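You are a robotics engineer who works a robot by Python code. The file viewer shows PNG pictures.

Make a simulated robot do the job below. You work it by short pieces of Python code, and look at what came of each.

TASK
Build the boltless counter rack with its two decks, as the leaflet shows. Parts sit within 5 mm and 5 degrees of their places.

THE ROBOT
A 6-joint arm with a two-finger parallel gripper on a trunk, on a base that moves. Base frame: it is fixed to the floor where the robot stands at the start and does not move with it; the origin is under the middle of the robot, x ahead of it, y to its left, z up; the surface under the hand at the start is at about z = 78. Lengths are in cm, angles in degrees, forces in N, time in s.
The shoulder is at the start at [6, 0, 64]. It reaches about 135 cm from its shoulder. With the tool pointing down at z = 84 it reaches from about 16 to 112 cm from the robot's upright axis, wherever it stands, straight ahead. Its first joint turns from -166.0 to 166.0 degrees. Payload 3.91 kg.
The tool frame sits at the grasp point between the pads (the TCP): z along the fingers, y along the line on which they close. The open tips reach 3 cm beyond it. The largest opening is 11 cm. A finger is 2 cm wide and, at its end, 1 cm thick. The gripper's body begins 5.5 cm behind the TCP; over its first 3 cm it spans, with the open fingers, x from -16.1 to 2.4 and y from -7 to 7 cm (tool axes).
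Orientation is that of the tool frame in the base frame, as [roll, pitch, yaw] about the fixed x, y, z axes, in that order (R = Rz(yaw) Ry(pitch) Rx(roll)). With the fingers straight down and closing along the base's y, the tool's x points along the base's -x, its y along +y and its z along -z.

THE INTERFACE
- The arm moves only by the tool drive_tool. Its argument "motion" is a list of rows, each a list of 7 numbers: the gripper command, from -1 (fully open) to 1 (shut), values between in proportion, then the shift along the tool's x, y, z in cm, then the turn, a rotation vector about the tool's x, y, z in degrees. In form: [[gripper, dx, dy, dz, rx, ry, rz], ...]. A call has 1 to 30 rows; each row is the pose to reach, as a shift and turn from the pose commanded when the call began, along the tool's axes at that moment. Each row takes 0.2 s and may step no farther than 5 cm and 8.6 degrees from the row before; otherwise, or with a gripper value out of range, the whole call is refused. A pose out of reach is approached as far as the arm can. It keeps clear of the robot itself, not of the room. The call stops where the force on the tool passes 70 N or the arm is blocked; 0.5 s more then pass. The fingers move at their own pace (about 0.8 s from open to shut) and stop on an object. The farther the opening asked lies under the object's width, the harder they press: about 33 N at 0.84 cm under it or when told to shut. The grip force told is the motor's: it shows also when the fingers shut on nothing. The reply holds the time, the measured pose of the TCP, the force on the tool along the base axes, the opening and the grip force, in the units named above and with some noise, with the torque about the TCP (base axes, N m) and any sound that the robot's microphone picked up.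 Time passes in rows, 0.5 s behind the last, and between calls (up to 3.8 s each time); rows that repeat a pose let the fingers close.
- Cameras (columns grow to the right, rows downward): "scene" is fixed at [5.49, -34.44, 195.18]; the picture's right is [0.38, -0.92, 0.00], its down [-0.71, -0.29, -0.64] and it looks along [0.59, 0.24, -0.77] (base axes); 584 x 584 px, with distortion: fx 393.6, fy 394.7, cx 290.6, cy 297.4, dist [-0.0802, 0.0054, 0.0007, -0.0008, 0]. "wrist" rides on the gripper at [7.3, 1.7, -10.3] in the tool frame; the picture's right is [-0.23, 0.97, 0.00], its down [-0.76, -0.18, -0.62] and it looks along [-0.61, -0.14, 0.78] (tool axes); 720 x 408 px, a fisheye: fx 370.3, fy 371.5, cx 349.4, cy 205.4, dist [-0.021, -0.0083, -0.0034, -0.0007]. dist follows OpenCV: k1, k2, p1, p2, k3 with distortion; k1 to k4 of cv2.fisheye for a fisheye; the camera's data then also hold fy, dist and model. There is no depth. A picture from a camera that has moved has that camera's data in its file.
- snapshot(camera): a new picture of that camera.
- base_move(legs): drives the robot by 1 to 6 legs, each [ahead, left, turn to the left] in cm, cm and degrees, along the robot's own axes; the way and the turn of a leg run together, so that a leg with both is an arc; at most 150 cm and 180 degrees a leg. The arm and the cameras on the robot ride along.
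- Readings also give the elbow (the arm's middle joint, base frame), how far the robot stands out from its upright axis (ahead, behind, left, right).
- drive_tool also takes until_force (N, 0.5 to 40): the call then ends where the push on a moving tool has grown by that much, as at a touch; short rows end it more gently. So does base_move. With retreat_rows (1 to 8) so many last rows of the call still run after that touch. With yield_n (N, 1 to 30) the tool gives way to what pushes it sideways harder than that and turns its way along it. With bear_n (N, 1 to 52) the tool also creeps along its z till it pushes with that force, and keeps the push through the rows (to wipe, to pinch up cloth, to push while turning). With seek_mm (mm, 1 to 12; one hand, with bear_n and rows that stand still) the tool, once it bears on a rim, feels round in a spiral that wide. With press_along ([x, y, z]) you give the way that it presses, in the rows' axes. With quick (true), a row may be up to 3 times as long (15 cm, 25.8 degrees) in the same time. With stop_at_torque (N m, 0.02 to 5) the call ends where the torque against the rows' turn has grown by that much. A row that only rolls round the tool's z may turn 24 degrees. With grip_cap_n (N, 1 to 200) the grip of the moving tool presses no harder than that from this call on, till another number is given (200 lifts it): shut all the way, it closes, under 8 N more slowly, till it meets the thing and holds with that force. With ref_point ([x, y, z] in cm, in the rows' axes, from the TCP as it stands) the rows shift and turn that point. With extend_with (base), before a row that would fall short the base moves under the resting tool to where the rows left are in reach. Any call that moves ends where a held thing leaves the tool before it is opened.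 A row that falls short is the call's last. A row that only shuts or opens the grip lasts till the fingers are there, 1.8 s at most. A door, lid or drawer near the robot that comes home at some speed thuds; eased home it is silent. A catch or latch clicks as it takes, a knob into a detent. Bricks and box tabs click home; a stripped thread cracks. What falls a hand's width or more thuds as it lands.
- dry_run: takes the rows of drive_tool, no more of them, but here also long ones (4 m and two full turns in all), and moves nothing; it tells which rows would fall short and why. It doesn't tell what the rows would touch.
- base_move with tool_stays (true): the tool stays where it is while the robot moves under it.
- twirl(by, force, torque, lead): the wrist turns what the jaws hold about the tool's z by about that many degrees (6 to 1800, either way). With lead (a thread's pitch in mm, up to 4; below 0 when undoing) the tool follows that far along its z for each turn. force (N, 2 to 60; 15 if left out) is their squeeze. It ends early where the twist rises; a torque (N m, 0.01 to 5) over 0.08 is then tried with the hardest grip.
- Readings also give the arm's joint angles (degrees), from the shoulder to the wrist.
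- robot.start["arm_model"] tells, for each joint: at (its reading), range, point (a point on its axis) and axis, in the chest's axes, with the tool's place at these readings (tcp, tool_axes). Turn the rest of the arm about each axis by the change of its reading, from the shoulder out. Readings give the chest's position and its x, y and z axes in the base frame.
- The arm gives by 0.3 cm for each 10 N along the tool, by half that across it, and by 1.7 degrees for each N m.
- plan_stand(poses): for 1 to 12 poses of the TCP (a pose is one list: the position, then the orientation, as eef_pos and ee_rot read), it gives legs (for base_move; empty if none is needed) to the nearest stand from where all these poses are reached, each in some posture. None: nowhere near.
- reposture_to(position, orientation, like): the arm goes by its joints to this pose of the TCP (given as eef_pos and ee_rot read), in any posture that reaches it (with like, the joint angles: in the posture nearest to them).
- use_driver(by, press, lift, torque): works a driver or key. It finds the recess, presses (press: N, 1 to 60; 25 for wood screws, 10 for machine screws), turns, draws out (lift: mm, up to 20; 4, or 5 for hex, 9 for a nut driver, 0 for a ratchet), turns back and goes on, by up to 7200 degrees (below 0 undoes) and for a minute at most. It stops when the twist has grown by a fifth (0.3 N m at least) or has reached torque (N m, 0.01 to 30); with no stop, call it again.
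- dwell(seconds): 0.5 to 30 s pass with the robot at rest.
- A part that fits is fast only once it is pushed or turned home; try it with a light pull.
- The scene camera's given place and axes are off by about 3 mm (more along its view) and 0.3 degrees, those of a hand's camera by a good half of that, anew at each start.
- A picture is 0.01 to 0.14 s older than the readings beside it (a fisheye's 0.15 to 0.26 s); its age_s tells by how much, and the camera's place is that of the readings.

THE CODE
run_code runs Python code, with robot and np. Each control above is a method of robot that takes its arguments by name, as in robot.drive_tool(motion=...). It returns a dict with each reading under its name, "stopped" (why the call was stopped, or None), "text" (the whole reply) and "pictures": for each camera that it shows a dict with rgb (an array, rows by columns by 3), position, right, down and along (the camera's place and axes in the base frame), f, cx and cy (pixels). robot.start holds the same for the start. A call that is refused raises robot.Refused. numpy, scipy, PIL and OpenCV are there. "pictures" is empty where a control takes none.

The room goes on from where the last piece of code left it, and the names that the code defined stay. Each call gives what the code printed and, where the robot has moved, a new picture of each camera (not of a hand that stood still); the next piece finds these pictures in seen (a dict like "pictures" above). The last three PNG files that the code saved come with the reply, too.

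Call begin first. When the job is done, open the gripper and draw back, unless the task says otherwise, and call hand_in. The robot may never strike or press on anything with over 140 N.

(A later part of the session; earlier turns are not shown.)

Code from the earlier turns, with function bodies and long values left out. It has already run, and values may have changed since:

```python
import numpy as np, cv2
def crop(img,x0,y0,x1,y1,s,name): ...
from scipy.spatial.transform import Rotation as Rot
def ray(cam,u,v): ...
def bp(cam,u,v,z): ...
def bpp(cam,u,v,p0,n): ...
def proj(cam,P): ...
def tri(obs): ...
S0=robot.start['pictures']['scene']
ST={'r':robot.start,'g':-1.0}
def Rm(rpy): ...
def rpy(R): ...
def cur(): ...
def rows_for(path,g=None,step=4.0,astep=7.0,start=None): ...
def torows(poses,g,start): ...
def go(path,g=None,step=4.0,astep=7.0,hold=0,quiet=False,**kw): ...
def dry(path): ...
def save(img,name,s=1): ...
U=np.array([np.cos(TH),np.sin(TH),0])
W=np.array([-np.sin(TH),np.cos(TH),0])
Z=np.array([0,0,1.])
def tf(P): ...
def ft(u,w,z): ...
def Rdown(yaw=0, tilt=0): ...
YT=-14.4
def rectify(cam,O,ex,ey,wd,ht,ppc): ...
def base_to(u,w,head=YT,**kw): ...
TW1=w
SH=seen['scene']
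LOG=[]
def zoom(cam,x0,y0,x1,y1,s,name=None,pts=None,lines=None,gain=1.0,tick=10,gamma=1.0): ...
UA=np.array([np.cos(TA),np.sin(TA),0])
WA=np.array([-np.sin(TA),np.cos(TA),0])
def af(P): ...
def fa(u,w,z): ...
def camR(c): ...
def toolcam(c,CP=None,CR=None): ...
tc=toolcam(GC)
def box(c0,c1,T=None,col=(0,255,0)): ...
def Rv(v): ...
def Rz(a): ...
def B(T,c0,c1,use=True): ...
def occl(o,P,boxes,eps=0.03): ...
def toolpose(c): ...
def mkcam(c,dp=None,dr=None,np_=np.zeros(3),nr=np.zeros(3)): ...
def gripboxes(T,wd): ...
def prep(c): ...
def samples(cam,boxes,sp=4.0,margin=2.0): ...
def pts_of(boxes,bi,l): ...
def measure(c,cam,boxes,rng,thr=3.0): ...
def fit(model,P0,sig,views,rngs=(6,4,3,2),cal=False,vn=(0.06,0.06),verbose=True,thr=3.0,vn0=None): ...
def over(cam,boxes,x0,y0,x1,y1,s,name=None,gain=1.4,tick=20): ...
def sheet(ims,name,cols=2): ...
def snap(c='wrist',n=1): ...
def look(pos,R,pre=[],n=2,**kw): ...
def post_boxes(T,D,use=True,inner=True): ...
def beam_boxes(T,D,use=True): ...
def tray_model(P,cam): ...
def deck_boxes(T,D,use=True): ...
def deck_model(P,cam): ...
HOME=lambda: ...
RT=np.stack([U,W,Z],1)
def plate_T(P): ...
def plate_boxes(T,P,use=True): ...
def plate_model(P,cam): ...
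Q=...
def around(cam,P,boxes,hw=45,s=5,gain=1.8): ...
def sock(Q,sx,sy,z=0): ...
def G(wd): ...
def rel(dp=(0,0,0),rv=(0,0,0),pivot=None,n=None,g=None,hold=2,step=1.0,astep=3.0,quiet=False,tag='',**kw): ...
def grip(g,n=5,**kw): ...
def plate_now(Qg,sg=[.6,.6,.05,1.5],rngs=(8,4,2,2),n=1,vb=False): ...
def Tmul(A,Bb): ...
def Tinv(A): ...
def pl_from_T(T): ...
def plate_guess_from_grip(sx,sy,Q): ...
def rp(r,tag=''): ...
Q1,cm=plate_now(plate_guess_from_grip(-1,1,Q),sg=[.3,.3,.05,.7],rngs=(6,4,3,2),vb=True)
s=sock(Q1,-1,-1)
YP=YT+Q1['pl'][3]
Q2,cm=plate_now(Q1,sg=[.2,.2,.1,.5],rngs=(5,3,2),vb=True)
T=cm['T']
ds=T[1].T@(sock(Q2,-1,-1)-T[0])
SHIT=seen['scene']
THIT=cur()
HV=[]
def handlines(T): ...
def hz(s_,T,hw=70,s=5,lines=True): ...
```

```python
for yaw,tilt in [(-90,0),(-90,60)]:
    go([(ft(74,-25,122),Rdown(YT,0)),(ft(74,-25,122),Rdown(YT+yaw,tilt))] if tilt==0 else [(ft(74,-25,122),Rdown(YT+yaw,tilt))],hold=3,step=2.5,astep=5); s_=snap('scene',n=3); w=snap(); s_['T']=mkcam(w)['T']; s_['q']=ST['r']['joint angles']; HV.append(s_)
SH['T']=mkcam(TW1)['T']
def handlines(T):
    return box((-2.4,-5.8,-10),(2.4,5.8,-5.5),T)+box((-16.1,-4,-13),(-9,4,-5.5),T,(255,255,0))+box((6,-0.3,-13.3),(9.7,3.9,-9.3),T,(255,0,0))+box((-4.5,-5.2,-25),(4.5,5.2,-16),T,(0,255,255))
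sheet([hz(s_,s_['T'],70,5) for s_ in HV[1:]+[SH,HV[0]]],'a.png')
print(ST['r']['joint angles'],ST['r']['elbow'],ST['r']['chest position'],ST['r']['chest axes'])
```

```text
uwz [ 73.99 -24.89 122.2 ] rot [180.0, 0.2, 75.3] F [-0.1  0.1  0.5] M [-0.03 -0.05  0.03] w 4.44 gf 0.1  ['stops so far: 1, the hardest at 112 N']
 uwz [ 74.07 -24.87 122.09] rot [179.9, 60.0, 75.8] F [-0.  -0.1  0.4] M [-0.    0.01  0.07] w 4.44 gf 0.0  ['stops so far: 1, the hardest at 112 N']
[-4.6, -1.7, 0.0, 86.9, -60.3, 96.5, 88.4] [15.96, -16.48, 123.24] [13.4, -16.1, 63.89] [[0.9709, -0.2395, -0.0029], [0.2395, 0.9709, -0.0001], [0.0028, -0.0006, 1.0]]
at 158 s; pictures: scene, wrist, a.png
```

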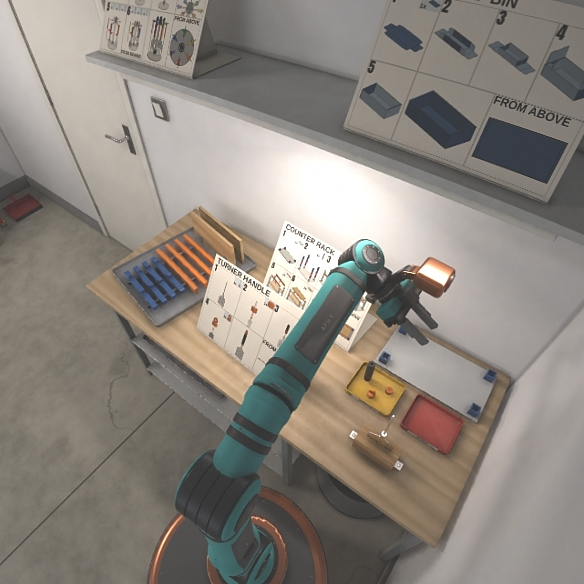

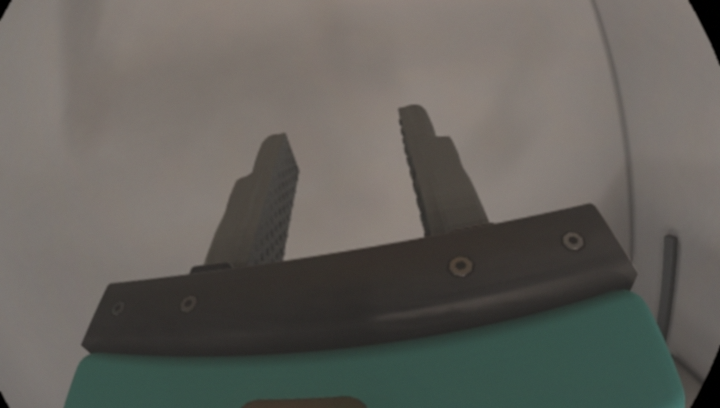

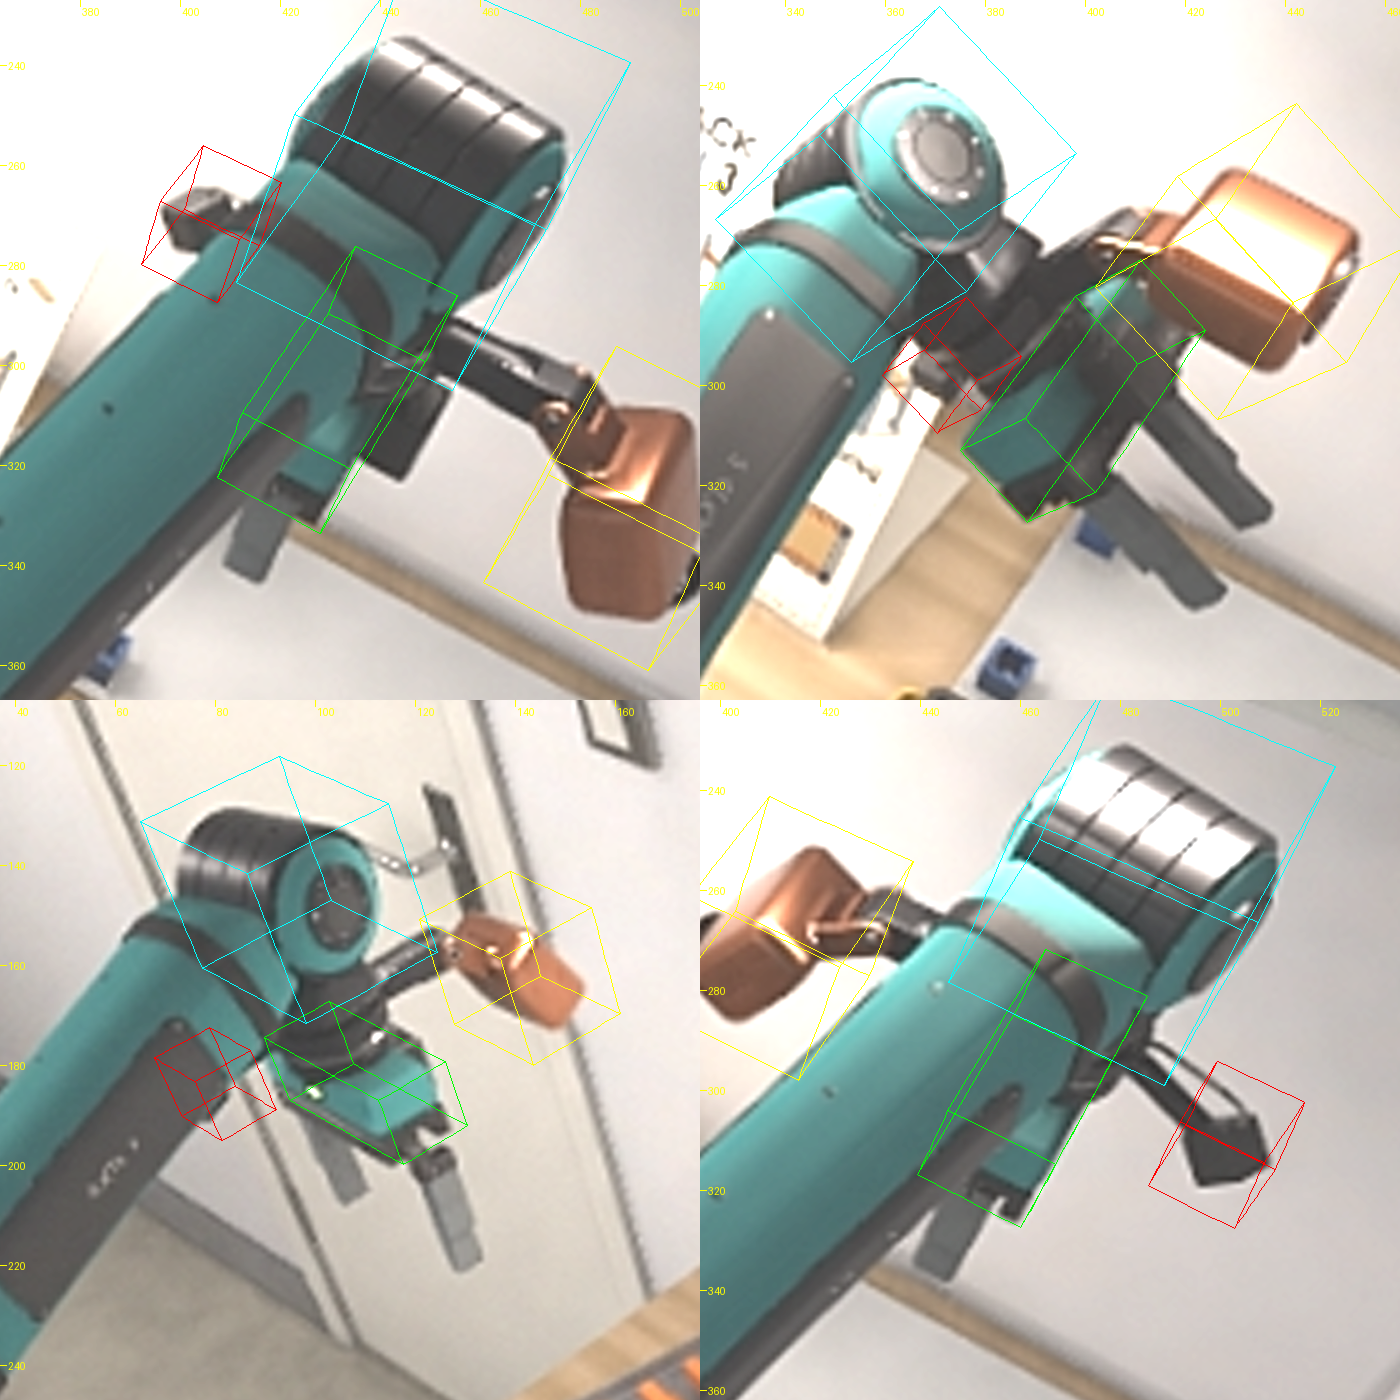

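```python
src2=r'''
AM=robot.start['arm_model']; JI=[0,1,3,4,5,6]
JP=np.array(AM['point'])[JI]; JA=np.array(AM['axis'])[JI]; JA/=np.linalg.norm(JA,axis=1)[:,None]; J0=np.array(AM['at'])[JI]; JR=np.array(AM['range'])[JI]
TCP0=np.array(AM['tcp']); TR0=Rot.from_matrix(np.array(AM['tool_axes']).T).as_matrix()
def rod(a,deg):
    t=np.radians(deg); K=np.array([[0,-a[2],a[1]],[a[2],0,-a[0]],[-a[1],a[0],0]]); return np.eye(3)+np.sin(t)*K+(1-np.cos(t))*K@K
def chest():
    r=ST['r']; A=np.array(r['chest axes']); 
    R=A.T if abs(np.degrees(np.arctan2(A[0,1],A[0,0]))-r['robot x, y, heading'][2])<abs(np.degrees(np.arctan2(A[1,0],A[0,0]))-r['robot x, y, heading'][2]) else A
    return np.array(r['chest position']),R
def chest_at(u,w,head=-14.4): 
    R=Rz(head); return ft(u,w,0)+R@[6.15,0,63.95],R
def fk(q,C):
    T=C; Ts=[]
    for i in range(6):
        R=rod(JA[i],q[i]-J0[i]); T=Tmul(T,(JP[i]-R@JP[i],R)); Ts.append(T)
    return Tmul(T,(TCP0,TR0)),Ts
def ik(p,R,q,C):
    q=np.array(q,float)
    for it in range(40):
        T,Ts=fk(q,C); e=np.r_[(p-T[0])/30,Rot.from_matrix(R@T[1].T).as_rotvec()]
        if np.linalg.norm(e)<1e-4: break
        J=np.zeros((6,6))
        for i in range(6):
            a=Ts[i][1]@JA[i]; o=Ts[i][0]+Ts[i][1]@JP[i]; J[:3,i]=np.cross(a,T[0]-o)/30; J[3:,i]=a
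        dq=np.degrees(J.T@np.linalg.solve(J@J.T+1e-5*np.eye(6),e)); m=np.abs(dq).max(); q=q+dq*min(1,15/m)
    return q,np.linalg.norm(e)
def qnow(): return np.array(ST['r']['joint angles'])[JI]
def surf(c0,c1,d=1.0):
    ax=[np.linspace(a,b,int(np.ceil(abs(b-a)/d))+1) for a,b in zip(c0,c1)]
    P=np.stack(np.meshgrid(*ax,indexing='ij'),-1).reshape(-1,3)
    on=np.any((np.abs(P-np.array(c0))<1e-6)|(np.abs(P-np.array(c1))<1e-6),1); return P[on]
def cylp(r,z0,z1,d=1.2):
    a=np.linspace(0,2*np.pi,20,endpoint=False); return np.array([[r*np.cos(t),r*np.sin(t),z] for z in np.arange(z0,z1+.01,d) for t in a])
HAND={'body':surf((-2.4,-5.8,-10.5),(2.4,5.8,-5.4)),'box':surf((-4.8,-2.2,-13),(-2.4,2.2,-5.8)),'flange':cylp(3.8,-17,-10.5),
      'housing':surf((-16.2,-4.1,-13),(-9.5,4.1,-5.5)),'bracket':surf((-11,-1.8,-14.5),(-3,1.8,-11)),'cam':surf((6,-0.4,-13.5),(10.2,3.9,-9.2)),'camarm':surf((3,-0.5,-14.5),(7,2.5,-11.5))}
def fingers(wd):
    h=wd/2; return np.vstack([surf((-1,s*h,1.2),(1,s*(h+1),3),0.5) for s in(-1,1)]+[surf((-1,s*h,-5.4),(1,s*(h+1.8),1.2),0.6) for s in(-1,1)])
ENV={}
def EB(name,c0,c1,T=None): ENV[name]=B((np.zeros(3),RT) if T is None else T,c0,c1)
EB('backwall',(108.8,-200,0),(140,400,260)); EB('rightwall',(-100,-90,0),(140,-56.4,260)); EB('shelf',(83.5,-60,146),(110,106,156)); EB('table',(47,-57,73),(109,96.5,78))
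EB('leaf1a',(57,1.5,78),(79,45.5,88)); EB('leaf1b',(62,1.5,88),(76,45.5,97)); EB('leaf1c',(66.5,1.5,97),(76,45.5,105.6))
EB('leaf2a',(84,-6,78),(104,37,88)); EB('leaf2b',(89,-6,88),(102,37,97)); EB('leaf2c',(93.5,-6,97),(101.5,37,105.6))
EB('yellow',(70,-28.5,78),(84,-13,81.5)); EB('handle',(77.2,-16.5,78),(80,-13.7,88.7)); EB('red',(70,-47.5,78),(83.6,-31,80.5))
EB('holder',(54,-38.5,78),(64,-21,84.5)); EB('turner',(57.5,-34.5,84),(61.5,-24.5,94)); EB('tang',(58,-30.7,94),(61.2,-27.7,106))
TAf=(np.zeros(3),np.stack([UA,WA,Z],1))
EB('tray',(39.5,66,78),(85,104,80),TAf); EB('decks',(76.8,70,78),(83,100.4,92),TAf)
HELD={'pts':None}
def sdist(P,b):
    c,R,h,_=b; d=np.abs((P-c)@R)-h; return np.linalg.norm(np.maximum(d,0),axis=1)+np.minimum(d.max(1),0)
def robot_parts(T,Ts,wd):
    out={k:(v@T[1].T+T[0],0) for k,v in HAND.items()}; out['fingers']=(fingers(wd)@T[1].T+T[0],0)
    if HELD['pts'] is not None: out['held']=(HELD['pts']@T[1].T+T[0],0)
    pt=lambda i,P: Ts[i][0]+Ts[i][1]@P
    wc=pt(4,JP[4]); a5=Ts[4][1]@JA[4]; f0=pt(3,JP[3]); fa_=(wc-f0)/np.linalg.norm(wc-f0); el=pt(2,JP[2]); sh=pt(1,JP[1])
    e1=np.cross(a5,fa_); e1/=np.linalg.norm(e1); an=np.linspace(0,2*np.pi,16,endpoint=False)
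    out['wrist']=(np.array([wc+a5*s+3.8*(np.cos(t)*e1+np.sin(t)*fa_) for s in(-5,-2.5,0,2.5,5) for t in an]+[wc+a5*5.4,wc-a5*5.4]),0)
    out['forearm']=(np.linspace(wc-fa_*6,wc-fa_*52,24),5.3); out['elbow']=(el[None],9.5); out['upper']=(np.linspace(sh,el,12),8)
    return out
def clearance(poses,wd=None,C=None,q=None,ign=(),show=6,lim=3.0):
    C=chest() if C is None else C; q=qnow() if q is None else q; wd=ST['r']['gripper_width'] if wd is None else wd
    best={}; qs=[]; err=0
    for n,(p,R) in enumerate(poses):
        q,e=ik(p,R,q,C); err=max(err,e); qs.append(q); T,Ts=fk(q,C)
        for k,(P,rad) in robot_parts((p,R),Ts,wd).items():
            cen=P.mean(0); rr=np.linalg.norm(P-cen,axis=1).max()+rad
            for nm,b in ENV.items():
                if any((i==(k,nm)) or (isinstance(i,tuple) and k==i[0] and nm.startswith(i[1])) or (isinstance(i,str) and nm.startswith(i)) for i in ign): continue
                if sdist(cen[None],b)[0]-rr>lim+3: continue
                d=sdist(P,b).min()-rad
                if d<best.get((k,nm),(99,))[0]: best[(k,nm)]=(d,n)
    qs=np.array(qs); marg=min((qs-JR[:,0]).min(),(JR[:,1]-qs).min()); jump=np.abs(np.diff(qs,axis=0)).max() if len(qs)>1 else 0
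    L=sorted([(round(float(v[0]),1),k[0],k[1],v[1]) for k,v in best.items()])
    info=dict(min=L[0][0] if L else 99,near=[l for l in L if l[0]<lim][:show],marg=round(float(marg),1),err=round(float(err),3),jump=round(float(jump),1),q=qs[-1],j5min=round(float(np.abs(qs[:,4]).min())))
    return info
def check(path,wd=None,ign=(),start=None,C=None,q=None,pr=True,**kw):
    poses=rows_for(path,step=2.0,astep=5.0,start=start); info=clearance(poses,wd,C,q,ign,**kw)
    if pr: print('  chk n',len(poses),info)
    return info
def sgo(path,g=None,need=1.5,ign=(),step=None,astep=None,hold=2,quiet=False,**kw):
    wd=max(ST['r']['gripper_width'],(1-g)*5.5) if g is not None else None
    info=check(path,wd,ign,pr=False)
    if info['min']<need or info['marg']<1 or info['err']>0.01 or info['jump']>25: raise RuntimeError('unsafe path %s'%info)
    if info['near'] and not quiet: print('  near',info['near'])
    slow=info['min']<3
    r=go(path,g=g,step=step or (1.2 if slow else 2.5),astep=astep or (2.5 if slow else 5),hold=hold,quiet=quiet,**kw)
    if r['stopped'] and 'until_force' not in kw: raise RuntimeError('stopped')
    return r
def look(pos,R,pre=[],n=2,**kw):
    sgo(pre+[(pos,R)],hold=3,quiet=True,**kw); return snap(n=n)
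'''
exec(src2)
_rp=rp
def rp(r,tag=''):
    r=dict(r); r['text']='\n'.join(l for l in r['text'].split('\n') if not l.startswith('stops so far: 1, the hardest at 112')); _rp(r,tag)
rep=rp
T,Ts=fk(qnow(),chest()); print(T[0],cur()[0],rpy(T[1]),ST['r']['ee_rot'],Ts[2][0]+Ts[2][1]@JP[2],ST['r']['elbow'])
print(clearance([THIT]))
w=[l for l in LOG if abs(l['eef'][2]-121.55)<0.2][-1]; P,e=tri([(S0,393.5,416),(mkcam(w),573,32)]); print('tang tip',tf(P),e)
pp=robot_parts(T,Ts,4.4)
zoom(seen['scene'],150,200,480,584,3,'a.png',pts=np.vstack([pp[k][0] for k in('wrist','forearm','elbow','upper','cam','housing')]),lines=sum([box(-b[2],b[2],(b[0],b[1])) for k,b in ENV.items() if k[:4] in('leaf','yell','hand','red','hold','turn','tang')],[]),tick=50)
```

```text
[ 65.23 -42.49 122.26] [ 65.56 -42.51 122.09] [179.68  59.99  75.62] [179.9, 60.0, 75.8] [ 16.09 -16.55 123.34] [15.96, -16.48, 123.24]
{'min': -0.4, 'near': [(-0.4, 'cam', 'rightwall', 0)], 'marg': 39.7, 'err': 0.0, 'jump': 0.0, 'q': array([  25.24,   19.58,   81.53,   -6.82,   75.34, -111.93]), 'j5min': 75}
tang tip [ 60.17 -29.   103.  ] [array([-0.3, -0.3]), array([ 0.1, -1. ])]
at 158 s; pictures: a.png
```

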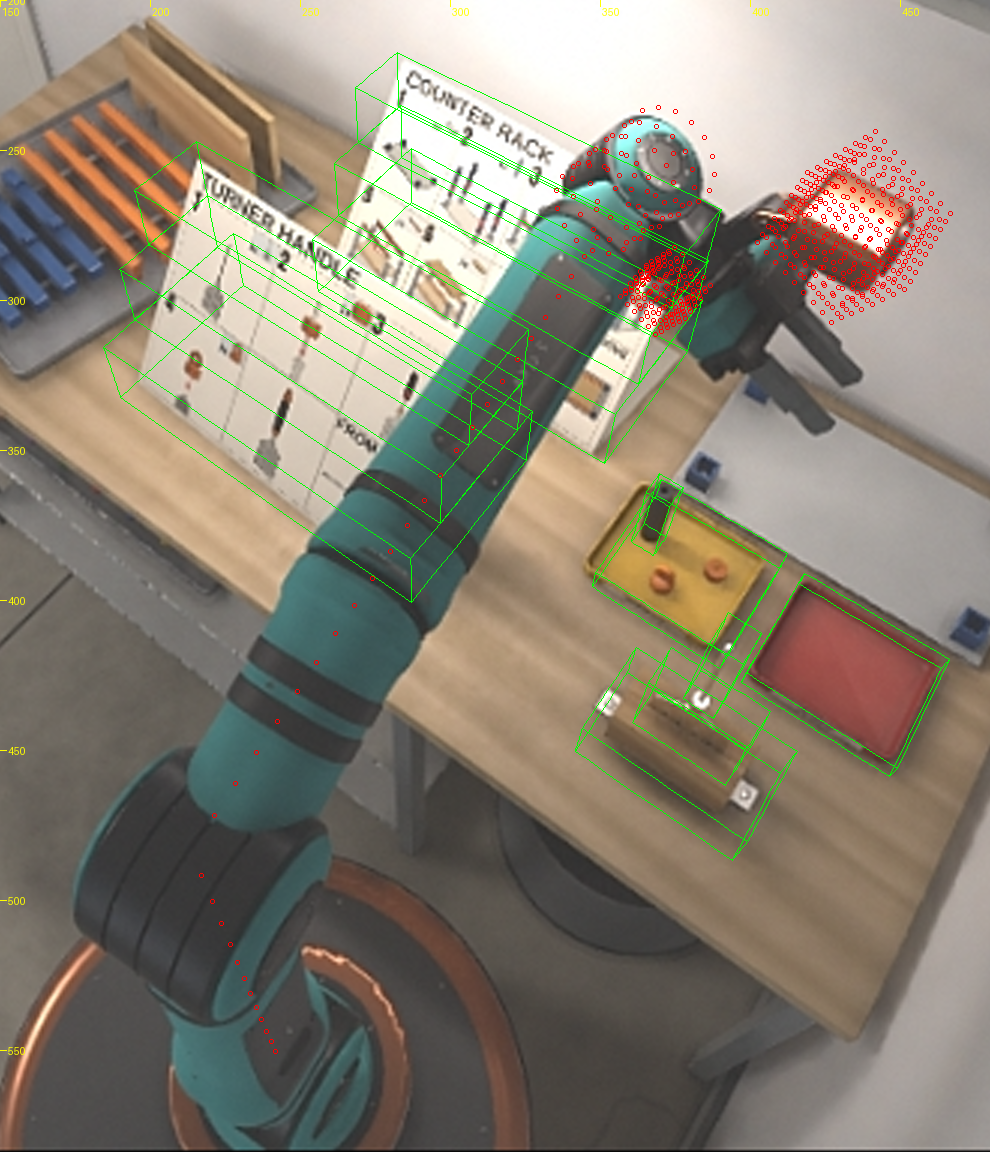

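```python
Q['qt']=0.02
Qc=dict(Q); Qc['pl']=np.array([95.82,-32.5,79.05,-0.25])
def env_plate(Qc):
    T=plate_T(Qc); ENV['plate']=B(T,(-10,-18.6,-1),(10,18.6,0))
    for sx in(-1,1):
        for sy in(-1,1): ENV['sock%d%d'%(sx,sy)]=B((sock(Qc,sx,sy),T[1]),(-1.43,-1.43,0),(1.43,1.43,3))
env_plate(Qc)
s=sock(Qc,-1,-1); YP=YT+Qc['pl'][3]
sgo([(ft(74,-25,122),Rdown(YT-60,0)),(ft(80,-35,118),Rdown(YT,0)),(ft(87,-42,100),Rdown(YP,0))],g=G(4.2))
sgo([(s+[0,0,8]+W*2,Rdown(YP,0))])
sgo([(s+[0,0,8],Rdown(YP,0))],until_force=8,step=0.5)
Q2,cm=plate_now(Qc,sg=[.2,.2,.1,.5],rngs=(5,3,2),vb=True); T=cm['T']
ds=T[1].T@(sock(Q2,-1,-1)-T[0]); print(ds)
over(cm,plate_model(Q2,None),0,0,720,280,2,'b.png')
```

```text
uwz [ 86.7  -42.26  99.96] rot [180.0, -0.3, 165.6] F [ 0.5 -0.1 -0.3] M [-0.   -0.02 -0.01] w 4.15 gf 0.0  
  near [(2.0, 'fingers', 'sock-1-1', 6)]
 uwz [ 88.39 -46.39  86.96] rot [-179.9, -0.1, 165.1] F [ 0.3 -0.1 -0.2] M [-0.02 -0.03  0.01] w 4.15 gf 0.1  
  near [(1.7, 'wrist', 'rightwall', 1), (2.0, 'body', 'rightwall', 1), (2.0, 'fingers', 'sock-1-1', 0)]
 uwz [ 88.32 -48.58  87.09] rot [179.9, 0.4, 165.1] F [ 0.5  0.1 -0. ] M [-0.03 -0.03  0.01] w 4.15 gf 0.1  
n 261 med|r| 0.25 inl 0.9
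   pl [95.876, -32.496, 78.97, -0.264] +- [0.02, 0.01, 0.03, 0.06]
plate [ 95.88 -32.5   78.97  -0.26]
[0.1  0.1  8.09]
at 171 s; pictures: scene, wrist, b.png
```

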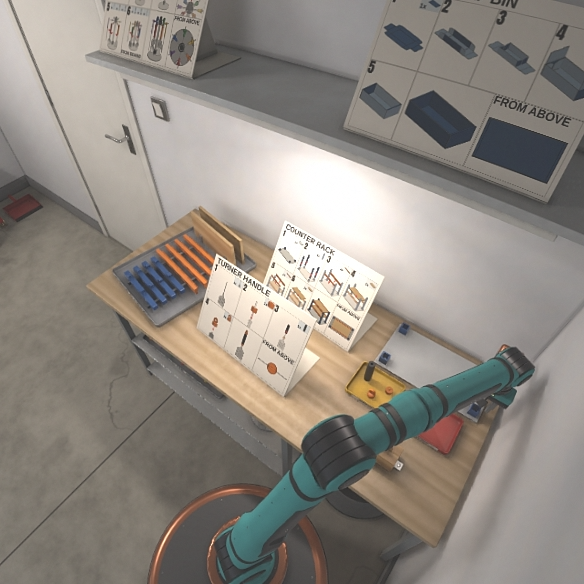

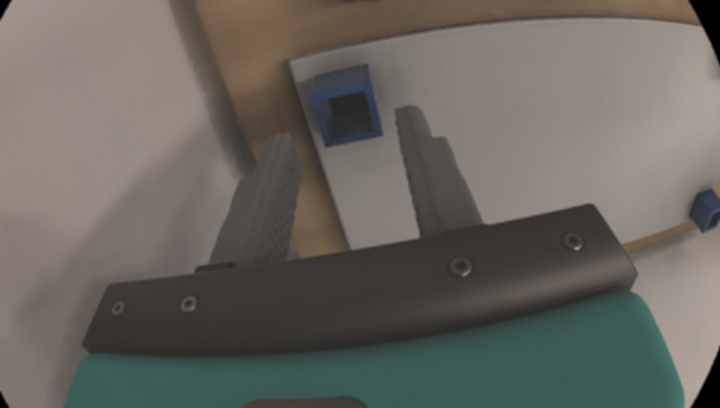

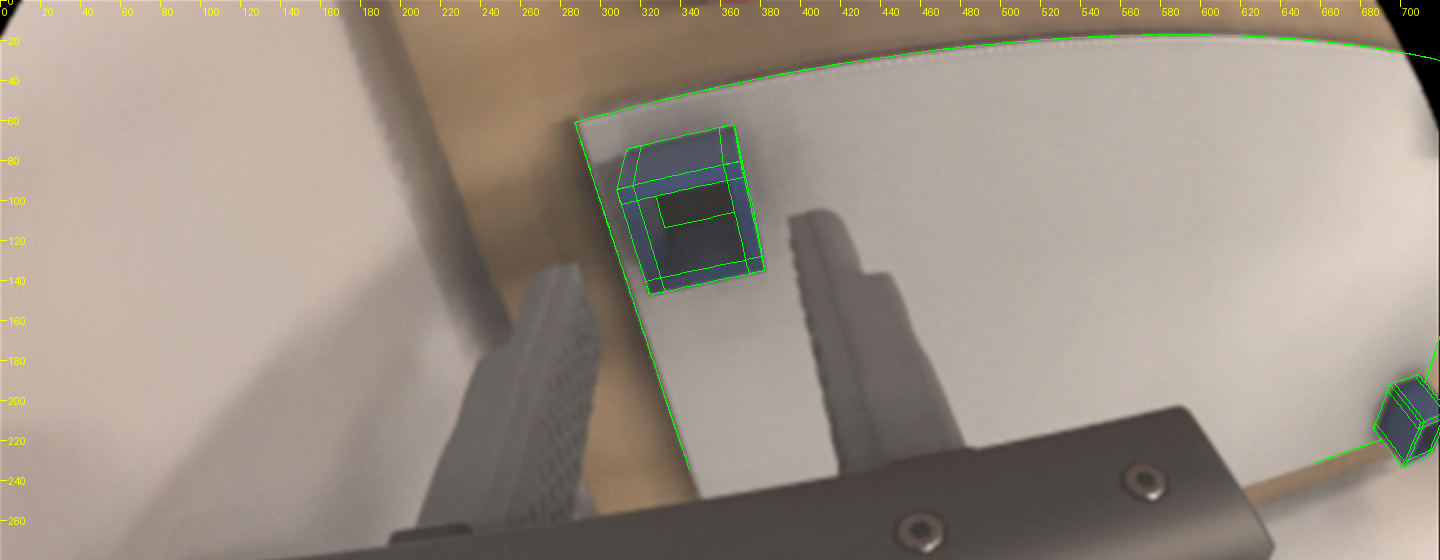

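```python
r=rel(T[1]@[0.1,0.1,0]+[0,0,-4.4],until_force=8)
grip(1.0,6)
for i in range(3):
    r=rel(ft(-0.53,-0.22,0),rv=[0,0,0.3],n=4,until_force=26)
    if r['stopped']: break
r=rel(ft(0.12,0.05,0),n=1)
grip(G(4.2),4)
r=rel([0,0,4.5],until_force=8)
p,R=cur(); a=np.degrees(np.arctan2(-R[:,0]@W,-R[:,0]@U)); Qg=dict(Qc); Qg['pl']=np.r_[tf(p-Rz(a)@RT@[-7.54,-16.07,0])[:2],79,a]
Q2,cm=plate_now(Qg,sg=[.3,.3,.1,1],rngs=(8,5,3,2),vb=True)
over(cm,plate_model(Q2,None),0,0,720,280,2,'b.png')
for sx in(-1,1):
    for sy in(-1,1): print(sx,sy,tf(sock(Q2,sx,sy)))
```

```text
uwz [ 88.08 -48.44  82.83] rot [179.9, 0.4, 165.1] F [ 0.3  0.2 -0. ] M [-0.01 -0.   -0.01] w 4.15 gf 0.1  
grip uwz [ 88.06 -48.43  82.85] rot [179.9, 0.2, 165.3] F [-1.2  2.7  1. ] M [ 0.01  0.05 -0.01] w 2.88 gf 33.2  
 uwz [ 88.01 -48.42  82.87] rot [179.9, 0.5, 165.3] F [12.2  7.3  2. ] M [-0.06 -0.13 -0.46] w 2.88 gf 33.0  
 uwz [ 87.43 -48.64  82.72] rot [179.9, 0.8, 164.9] F [10.3 10.6  2.2] M [-0.01 -0.47 -0.56] w 2.88 gf 33.2  
 uwz [ 86.74 -48.97  82.95] rot [180.0, 0.8, 165.1] F [10.9  9.4  1.6] M [ 0.15 -0.   -0.76] w 2.84 gf 32.7  
 uwz [ 86.7  -49.02  82.86] rot [179.9, 0.5, 165.3] F [7.1 7.2 1.2] M [-0.45 -0.56 -0.71] w 2.85 gf 33.2  
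grip uwz [ 86.7  -49.04  82.84] rot [179.7, 0.5, 166.1] F [ 0.2  0.1 -0.4] M [-0.02  0.    0.01] w 4.26 gf 0.0  
 uwz [ 86.63 -49.12  87.35] rot [179.7, 0.5, 166.2] F [-0.3  0.2 -0.5] M [-0.01  0.01 -0.02] w 4.26 gf 0.0  
n 193 med|r| 0.2 inl 0.85
   pl [94.407, -33.123, 79.227, -1.125] +- [0.04, 0.01, 0.04, 0.11]
plate [ 94.41 -33.12  79.23  -1.13]
-1 -1 [ 86.55 -49.05  79.23]
-1 1 [ 87.18 -16.9   79.23]
1 -1 [101.63 -49.34  79.23]
1 1 [102.26 -17.2   79.23]
at 185 s; pictures: scene, wrist, b.png
```

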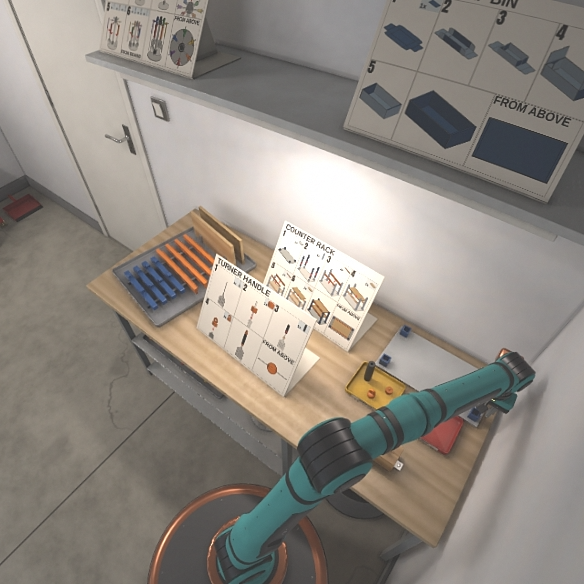

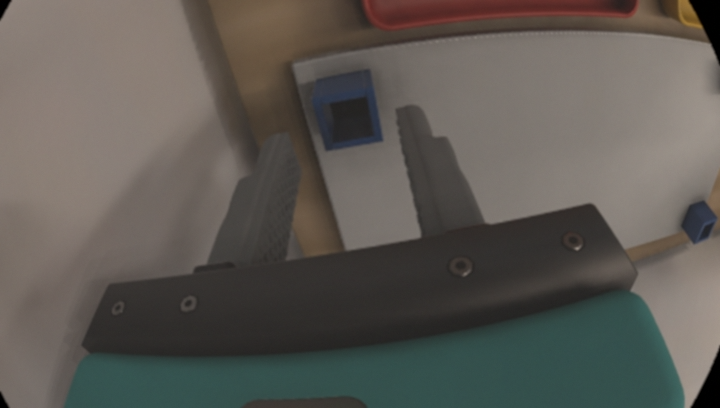

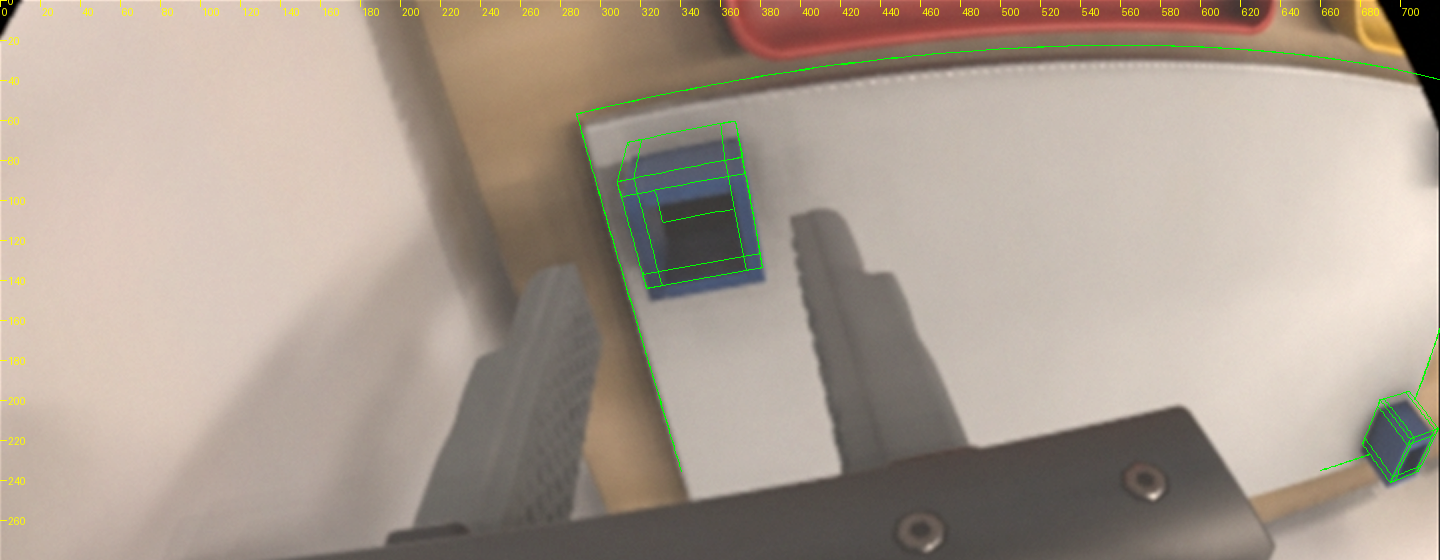

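```python
src3=r'''
def gradimg(c):
    if 'gx' not in c:
        sm=prep(c); c['gx']=np.stack([cv2.Sobel(s,cv2.CV_64F,1,0,ksize=3)/8 for s in sm]); c['gy']=np.stack([cv2.Sobel(s,cv2.CV_64F,0,1,ksize=3)/8 for s in sm])
    return c['gx'],c['gy']
def coarse(model,P0,key,rng,views,cams=None,n=600,seed=0,cap=10):
    # random + local search of P[key] maximising edge strength
    rs=np.random.RandomState(seed); cams=cams or [mkcam(v) for v in views]; S=[samples(cm,model(P0,cm)) for cm in cams]
    def score(val):
        P=dict(P0); P[key]=val; tot=0;cnt=0; bx=None
        for v,cm,s in zip(views,cams,S):
            if s is None or len(s[0])==0: continue
            if bx is None or getattr(model,'percam',True): bx=model(P,cm)
            q=proj(cm,pts_of(bx,s[0],s[1])); gx,gy=gradimg(v)
            xi=np.clip(np.round(q[:,0]).astype(int),0,gx.shape[2]-1); yi=np.clip(np.round(q[:,1]).astype(int),0,gx.shape[1]-1)
            g=np.linalg.norm(-gx[:,yi,xi]*s[3][:,1]+gy[:,yi,xi]*s[3][:,0],axis=0); tot+=np.minimum(g,cap).sum(); cnt+=len(g)
        return tot/max(cnt,1)
    v0=np.array(P0[key],float); rng=np.array(rng,float); c=[v0]+[v0+rng*rs.uniform(-1,1,len(v0)) for i in range(n)]; sc=[score(v) for v in c]; best=[]
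    for i in np.argsort(sc)[::-1][:6]:
        v,s=c[i],sc[i]
        for k in range(80):
            v2=v+rng*rs.normal(0,0.15 if k<40 else 0.06,len(v0)); s2=score(v2)
            if s2>s: v,s=v2,s2
        best.append((s,v))
    s,v=max(best,key=lambda t:t[0]); P=dict(P0); P[key]=v; return P,s
def plate_fit(views,Qg,rng=(0.6,0.6,0.15,1.0),vn=(0.06,0.06)):
    Qs,s=coarse(plate_model,Qg,'pl',rng,views)
    Q1,cm,x=fit(plate_model,Qs,dict(pl=[.2,.2,.1,.3]),views,rngs=(4,3,2),vn=vn,thr=2); return Q1,cm
'''
exec(src3)
Qg=dict(Q2); Qg['pl']=np.array([94.7,-33.1,79.0,-1.1]); Qc=Qg; env_plate(Qc)
rel(ft(0,1.5,3))
v1=look(ft(86,-42,96),Rdown(YT,0)); v2=look(ft(84,-32,108),Rdown(YT,0)); v3=look(ft(87,-22,96),Rdown(YT,0))
Qc,cms=plate_fit([v1,v2,v3],Qg); env_plate(Qc)
for sx in(-1,1):
    for sy in(-1,1): print(sx,sy,tf(sock(Qc,sx,sy)))
sheet([over(cm,plate_model(Qc,None),60,0,660,280,2) for cm in cms[:2]],'a.png',1)
```

```text
uwz [ 86.67 -47.68  90.13] rot [179.8, 0.5, 166.2] F [0.3 0.  0.2] M [-0.   -0.02  0.  ] w 4.26 gf 0.0  
n 1054 med|r| 0.24 inl 0.87
   pl [94.766, -33.094, 79.038, -1.237] +- [0.04, 0.04, 0.04, 0.04]
-1 -1 [ 86.88 -49.    79.04]
-1 1 [ 87.57 -16.86  79.04]
1 -1 [101.96 -49.33  79.04]
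1 1 [102.65 -17.19  79.04]
at 192 s; pictures: scene, wrist, a.png
```

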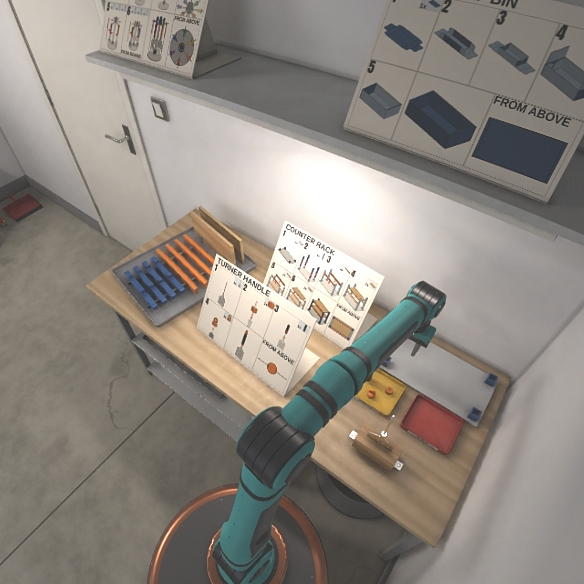

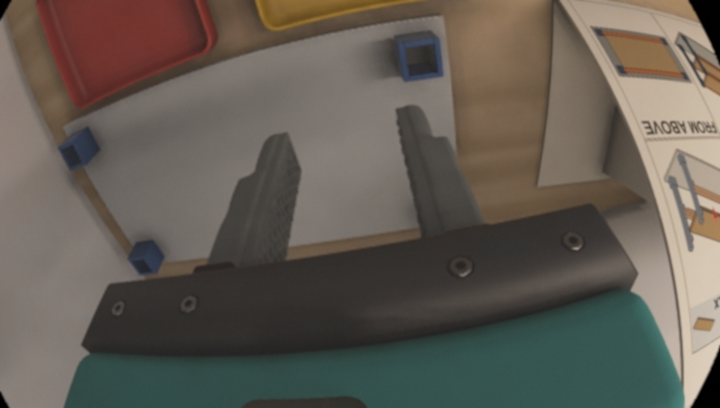

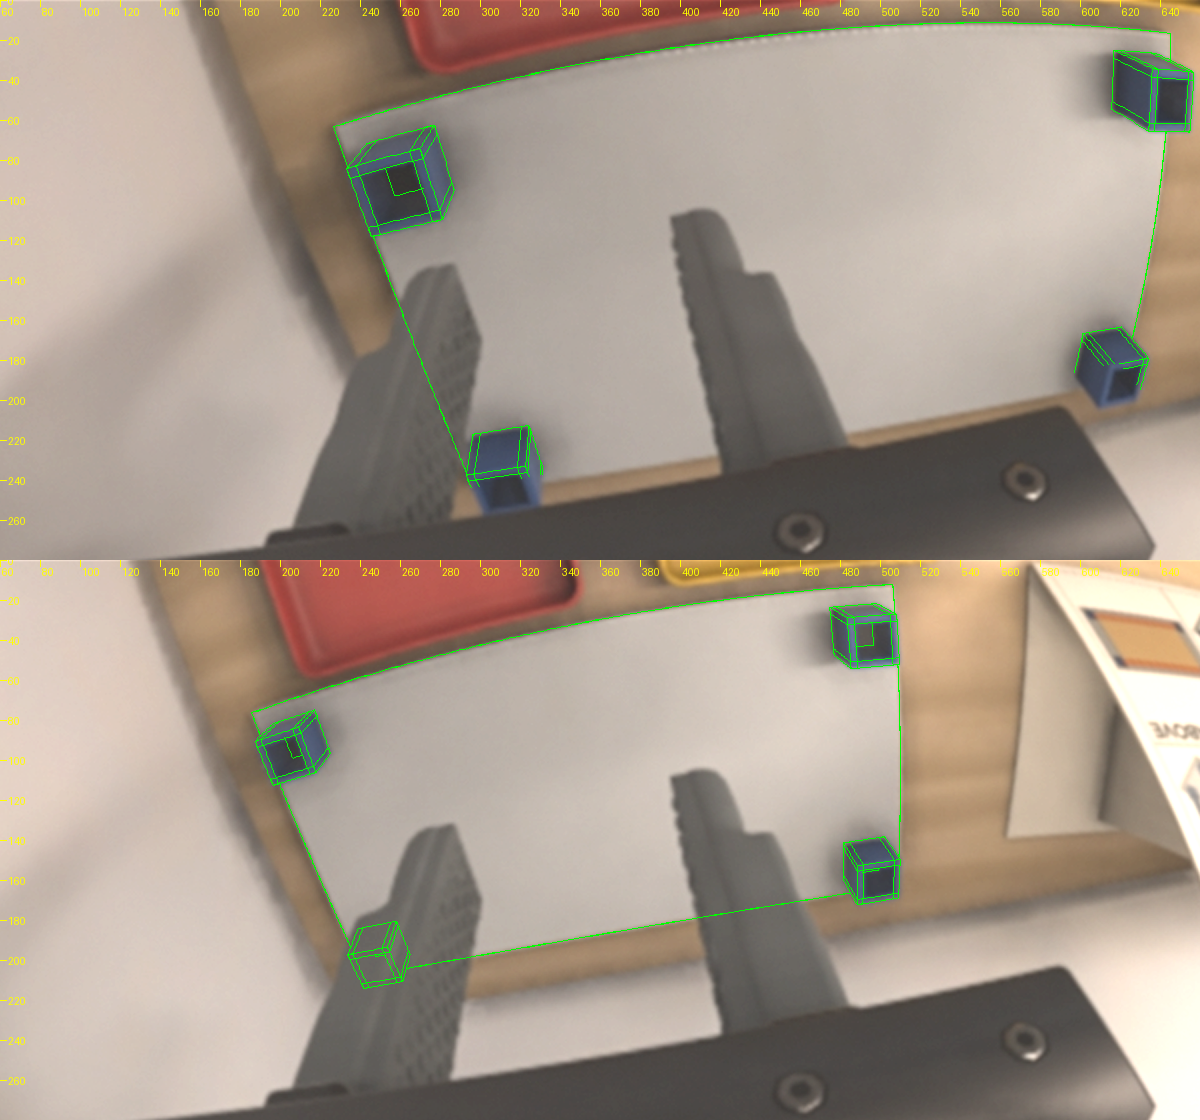

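```python
s=sock(Qc,-1,1); YP=YT+Qc['pl'][3]
sgo([(ft(88,-22,98),Rdown(YP-80,0)),(s+[0,0,8],Rdown(YP-90,0))],need=1.0)
w=snap(); Q2,cm=plate_fit([w],Qc,rng=(.3,.3,.1,.3),vn=(0.001,0.001)); T=cm[0]['T']; ds=T[1].T@(sock(Q2,-1,1)-T[0]); print(ds)
assert np.abs(ds[:2]).max()<0.5
r=rel(T[1]@[ds[0],ds[1],0]+[0,0,-4.2],until_force=8)
grip(1.0,6)
for i in range(2):
    r=rel(ft(-0.42,0.15,0),rv=[0,0,0.3],n=4,until_force=26)
    if r['stopped']: break
r=rel(ft(0.12,-0.05,0),n=1)
grip(G(4.2),4)
r=rel([0,0,4.5],until_force=8)
v1=snap(n=2); v2=look(ft(92,-24,96),Rdown(YT-90,0)); v3=look(ft(86,-32,106),Rdown(YT,0),pre=[(ft(86,-30,104),Rdown(YT-45,0))])
Qg=dict(Qc); Qg['pl']=Qc['pl']+[-0.3,0.2,0,0.8]
Qc,cms=plate_fit([v1,v2,v3],Qg); env_plate(Qc)
for sx in(-1,1):
    for sy in(-1,1): print(sx,sy,tf(sock(Qc,sx,sy)))
sheet([over(cm,plate_model(Qc,None),60,0,660,280,2) for cm in cms[1:]],'a.png',1)
```

```text
Traceback (most recent call last):
  File "code40", line 3, in <module>
    sgo([(ft(88,-22,98),Rdown(YP-80,0)),(s+[0,0,8],Rdown(YP-90,0))],need=1.0)
    ~~~^^^^^^^^^^^^^^^^^^^^^^^^^^^^^^^^^^^^^^^^^^^^^^^^^^^^^^^^^^^^^^^^^^^^^^
RuntimeError: unsafe path {'min': 0.7, 'near': [(0.7, 'cam', 'leaf2b', 23), (2.0, 'cam', 'leaf2c', 23), (2.1, 'fingers', 'sock-11', 23), (2.6, 'fingers', 'yellow', 23)], 'marg': 32.5, 'err': 0.0, 'jump': 4.8, 'q': array([ 4.2 , 12.65, 96.1 , -0.03, 71.17, 87.59]), 'j5min': 71}
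at 192 s; pictures: none, as the robot has not moved
```

```python
EB('leaf2a',(84,-5.8,78),(104,37,88)); EB('leaf2b',(89,-5.6,88),(102,37,97))
sgo([(ft(88,-22,98),Rdown(YP-80,0)),(s+[0,0,8]-W*2,Rdown(YP-90,0))],need=1.0)
sgo([(s+[0,0,8],Rdown(YP-90,0))],need=0.9,until_force=6,step=0.5)
w=snap(); Q2,cm=plate_fit([w],Qc,rng=(.3,.3,.1,.3),vn=(0.001,0.001)); T=cm[0]['T']; ds=T[1].T@(sock(Q2,-1,1)-T[0]); print(ds)
assert np.abs(ds[:2]).max()<0.5
r=rel(T[1]@[ds[0],ds[1],0]+[0,0,-4.2],until_force=8)
grip(1.0,6)
for i in range(2):
    r=rel(ft(-0.42,0.15,0),rv=[0,0,0.3],n=4,until_force=26)
    if r['stopped']: break
r=rel(ft(0.12,-0.05,0),n=1)
grip(G(4.2),4)
r=rel([0,0,4.5],until_force=8)
v1=snap(n=2); rel(ft(0,-2,2)); v2=look(ft(92,-24,96),Rdown(YT-90,0)); v3=look(ft(86,-32,106),Rdown(YT,0),pre=[(ft(86,-30,104),Rdown(YT-45,0))])
Qg=dict(Qc); Qg['pl']=Qc['pl']+[-0.3,0.2,0,0.8]
Qc,cms=plate_fit([v1,v2,v3],Qg); env_plate(Qc)
for sx in(-1,1):
    for sy in(-1,1): print(sx,sy,tf(sock(Qc,sx,sy)))
sheet([over(cm,plate_model(Qc,None),60,0,660,280,2) for cm in cms[1:]],'a.png',1)
```

```text
near [(2.1, 'fingers', 'sock-11', 22), (2.6, 'fingers', 'yellow', 22)]
 uwz [ 87.59 -18.74  86.87] rot [-180.0, -0.1, 74.4] F [ 0.5  0.2 -0.4] M [-0.06 -0.01  0.01] w 4.26 gf 0.1  
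  near [(1.1, 'cam', 'leaf2b', 0), (2.0, 'cam', 'leaf2c', 0), (2.1, 'fingers', 'sock-11', 0), (2.6, 'fingers', 'yellow', 0)]
 uwz [ 87.59 -16.77  87.14] rot [179.9, 0.0, 74.4] F [ 0.1  0.4 -0.2] M [-0.01  0.02  0.01] w 4.26 gf 0.0  
n 429 med|r| 0.24 inl 0.86
   pl [94.816, -33.106, 79.028, -1.169] +- [0.01, 0.01, 0.01, 0.04]
[-0.12  0.01  8.17]
 uwz [ 87.64 -16.9   82.95] rot [-180.0, -0.1, 74.4] F [ 0.4  0.  -0.2] M [-0.01  0.02  0.  ] w 4.26 gf 0.2  
grip uwz [ 87.62 -16.91  82.93] rot [180.0, 0.3, 74.3] F [-1.8 -1.6  0.6] M [-0.28  0.19 -0.28] w 2.83 gf 33.3  
 uwz [ 87.58 -16.95  82.96] rot [179.8, 0.4, 74.4] F [ 9.7 -4.   1.3] M [0.32 0.03 0.02] w 2.83 gf 33.0  
 uwz [ 86.98 -16.89  82.9 ] rot [180.0, 0.3, 74.9] F [ 9.9 -8.   2.3] M [-0.27 -0.26  0.02] w 2.83 gf 33.4  
 uwz [ 86.98 -16.89  82.9 ] rot [180.0, 0.3, 74.9] F [ 5.5 -8.   1.1] M [-0.06  0.09  0.28] w 2.83 gf 32.8  
grip uwz [ 87.03 -16.86  82.87] rot [-179.9, 0.2, 74.9] F [-0.5 -0.3  0.3] M [-0.   -0.03  0.01] w 4.23 gf 0.0  
 uwz [ 87.01 -16.77  87.45] rot [-179.9, 0.2, 74.9] F [0.4 0.1 0.2] M [ 0.04  0.04 -0.03] w 4.23 gf 0.0  
 uwz [ 86.86 -18.73  89.44] rot [-179.9, 0.2, 74.9] F [-0.  -0.4  0.2] M [-0.03 -0.01  0.01] w 4.23 gf 0.1  
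n 793 med|r| 0.22 inl 0.89
   pl [94.528, -33.105, 79.028, -0.404] +- [0.04, 0.04, 0.04, 0.05]
-1 -1 [ 86.87 -49.13  79.03]
-1 1 [ 87.1  -16.98  79.03]
1 -1 [101.96 -49.23  79.03]
1 1 [102.18 -17.08  79.03]
at 223 s; pictures: scene, wrist, a.png
```

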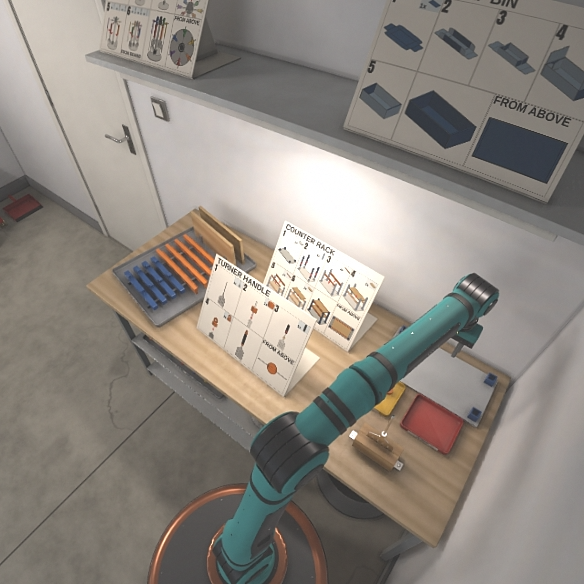

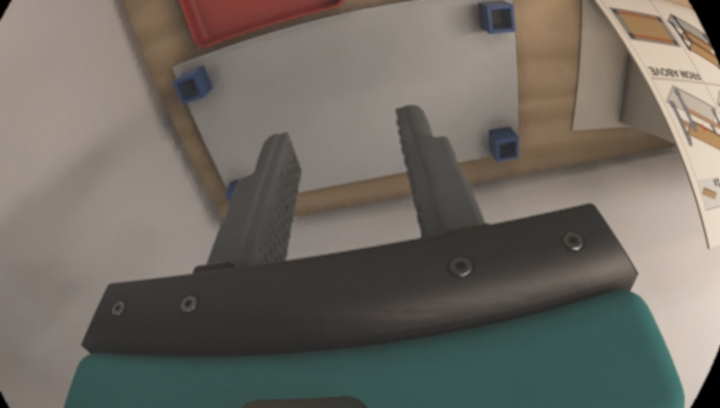

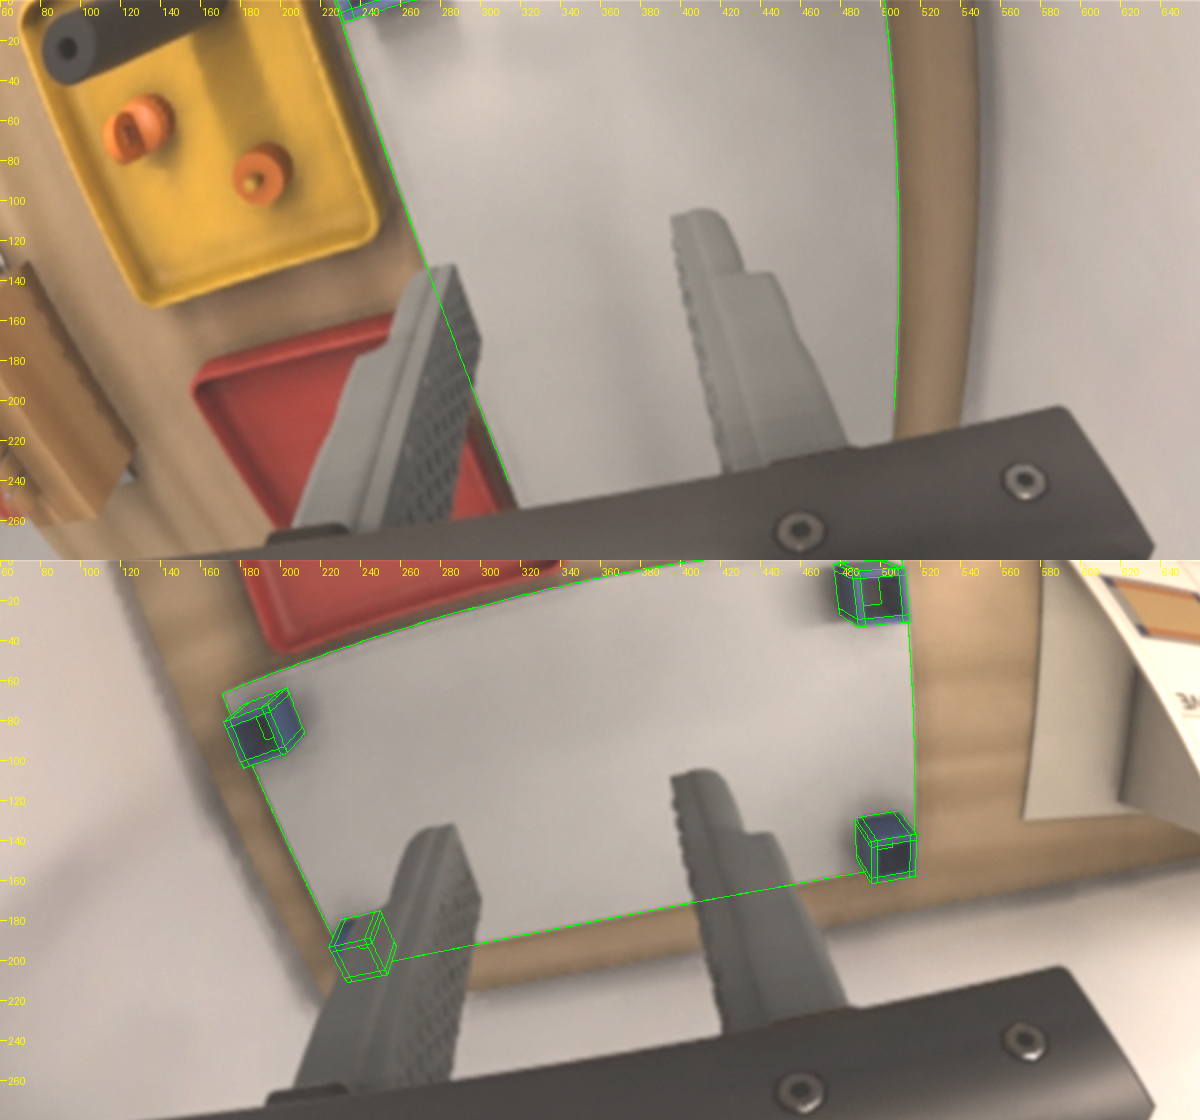

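```python
sgo([(ft(78,-30,124),Rdown(YT,0)),(ft(62,-14,126),Rdown(YT-45,0))])
grip(G(3.0),4); w=snap(n=4); cm=mkcam(w); T=cm['T']
def tcam(cm):
    T=cm['T']; d=dict(cm); d['position']=T[1].T@(cm['position']-T[0]); 
    for k in('right','down','along'): d[k]=T[1].T@cm[k]
    d['T']=(np.zeros(3),np.eye(3)); return d
tc=tcam(cm); h=w['wd']/2
L=[]
for s_ in(-1,1):
    L+=box((-1,s_*h,1.2),(1,s_*(h+1),3))
    for t_,col in((1.5,(255,0,0)),(2.0,(255,255,0))): L.append((np.array([1,s_*(h+t_),1.2]),np.array([1,s_*(h+t_),-4]),col))
    for z_ in(1.2,0,-1,-2): L.append((np.array([1,s_*h,z_]),np.array([1,s_*(h+2),z_]),(0,255,255)))
zoom(tc,220,90,470,280,5.5,'a.png',lines=L,gain=1.7)
base_to(8,62)
```

```text
Traceback (most recent call last):
  File "code42", line 2, in <module>
    sgo([(ft(78,-30,124),Rdown(YT,0)),(ft(62,-14,126),Rdown(YT-45,0))])
    ~~~^^^^^^^^^^^^^^^^^^^^^^^^^^^^^^^^^^^^^^^^^^^^^^^^^^^^^^^^^^^^^^^^
RuntimeError: unsafe path {'min': 0.7, 'near': [(0.7, 'wrist', 'shelf', 9)], 'marg': 4.8, 'err': 0.0, 'jump': 5.3, 'q': array([  2.48,  -8.92,  78.6 ,  -0.07, 110.24,  43.03]), 'j5min': 93}
at 223 s; pictures: none, as the robot has not moved
```

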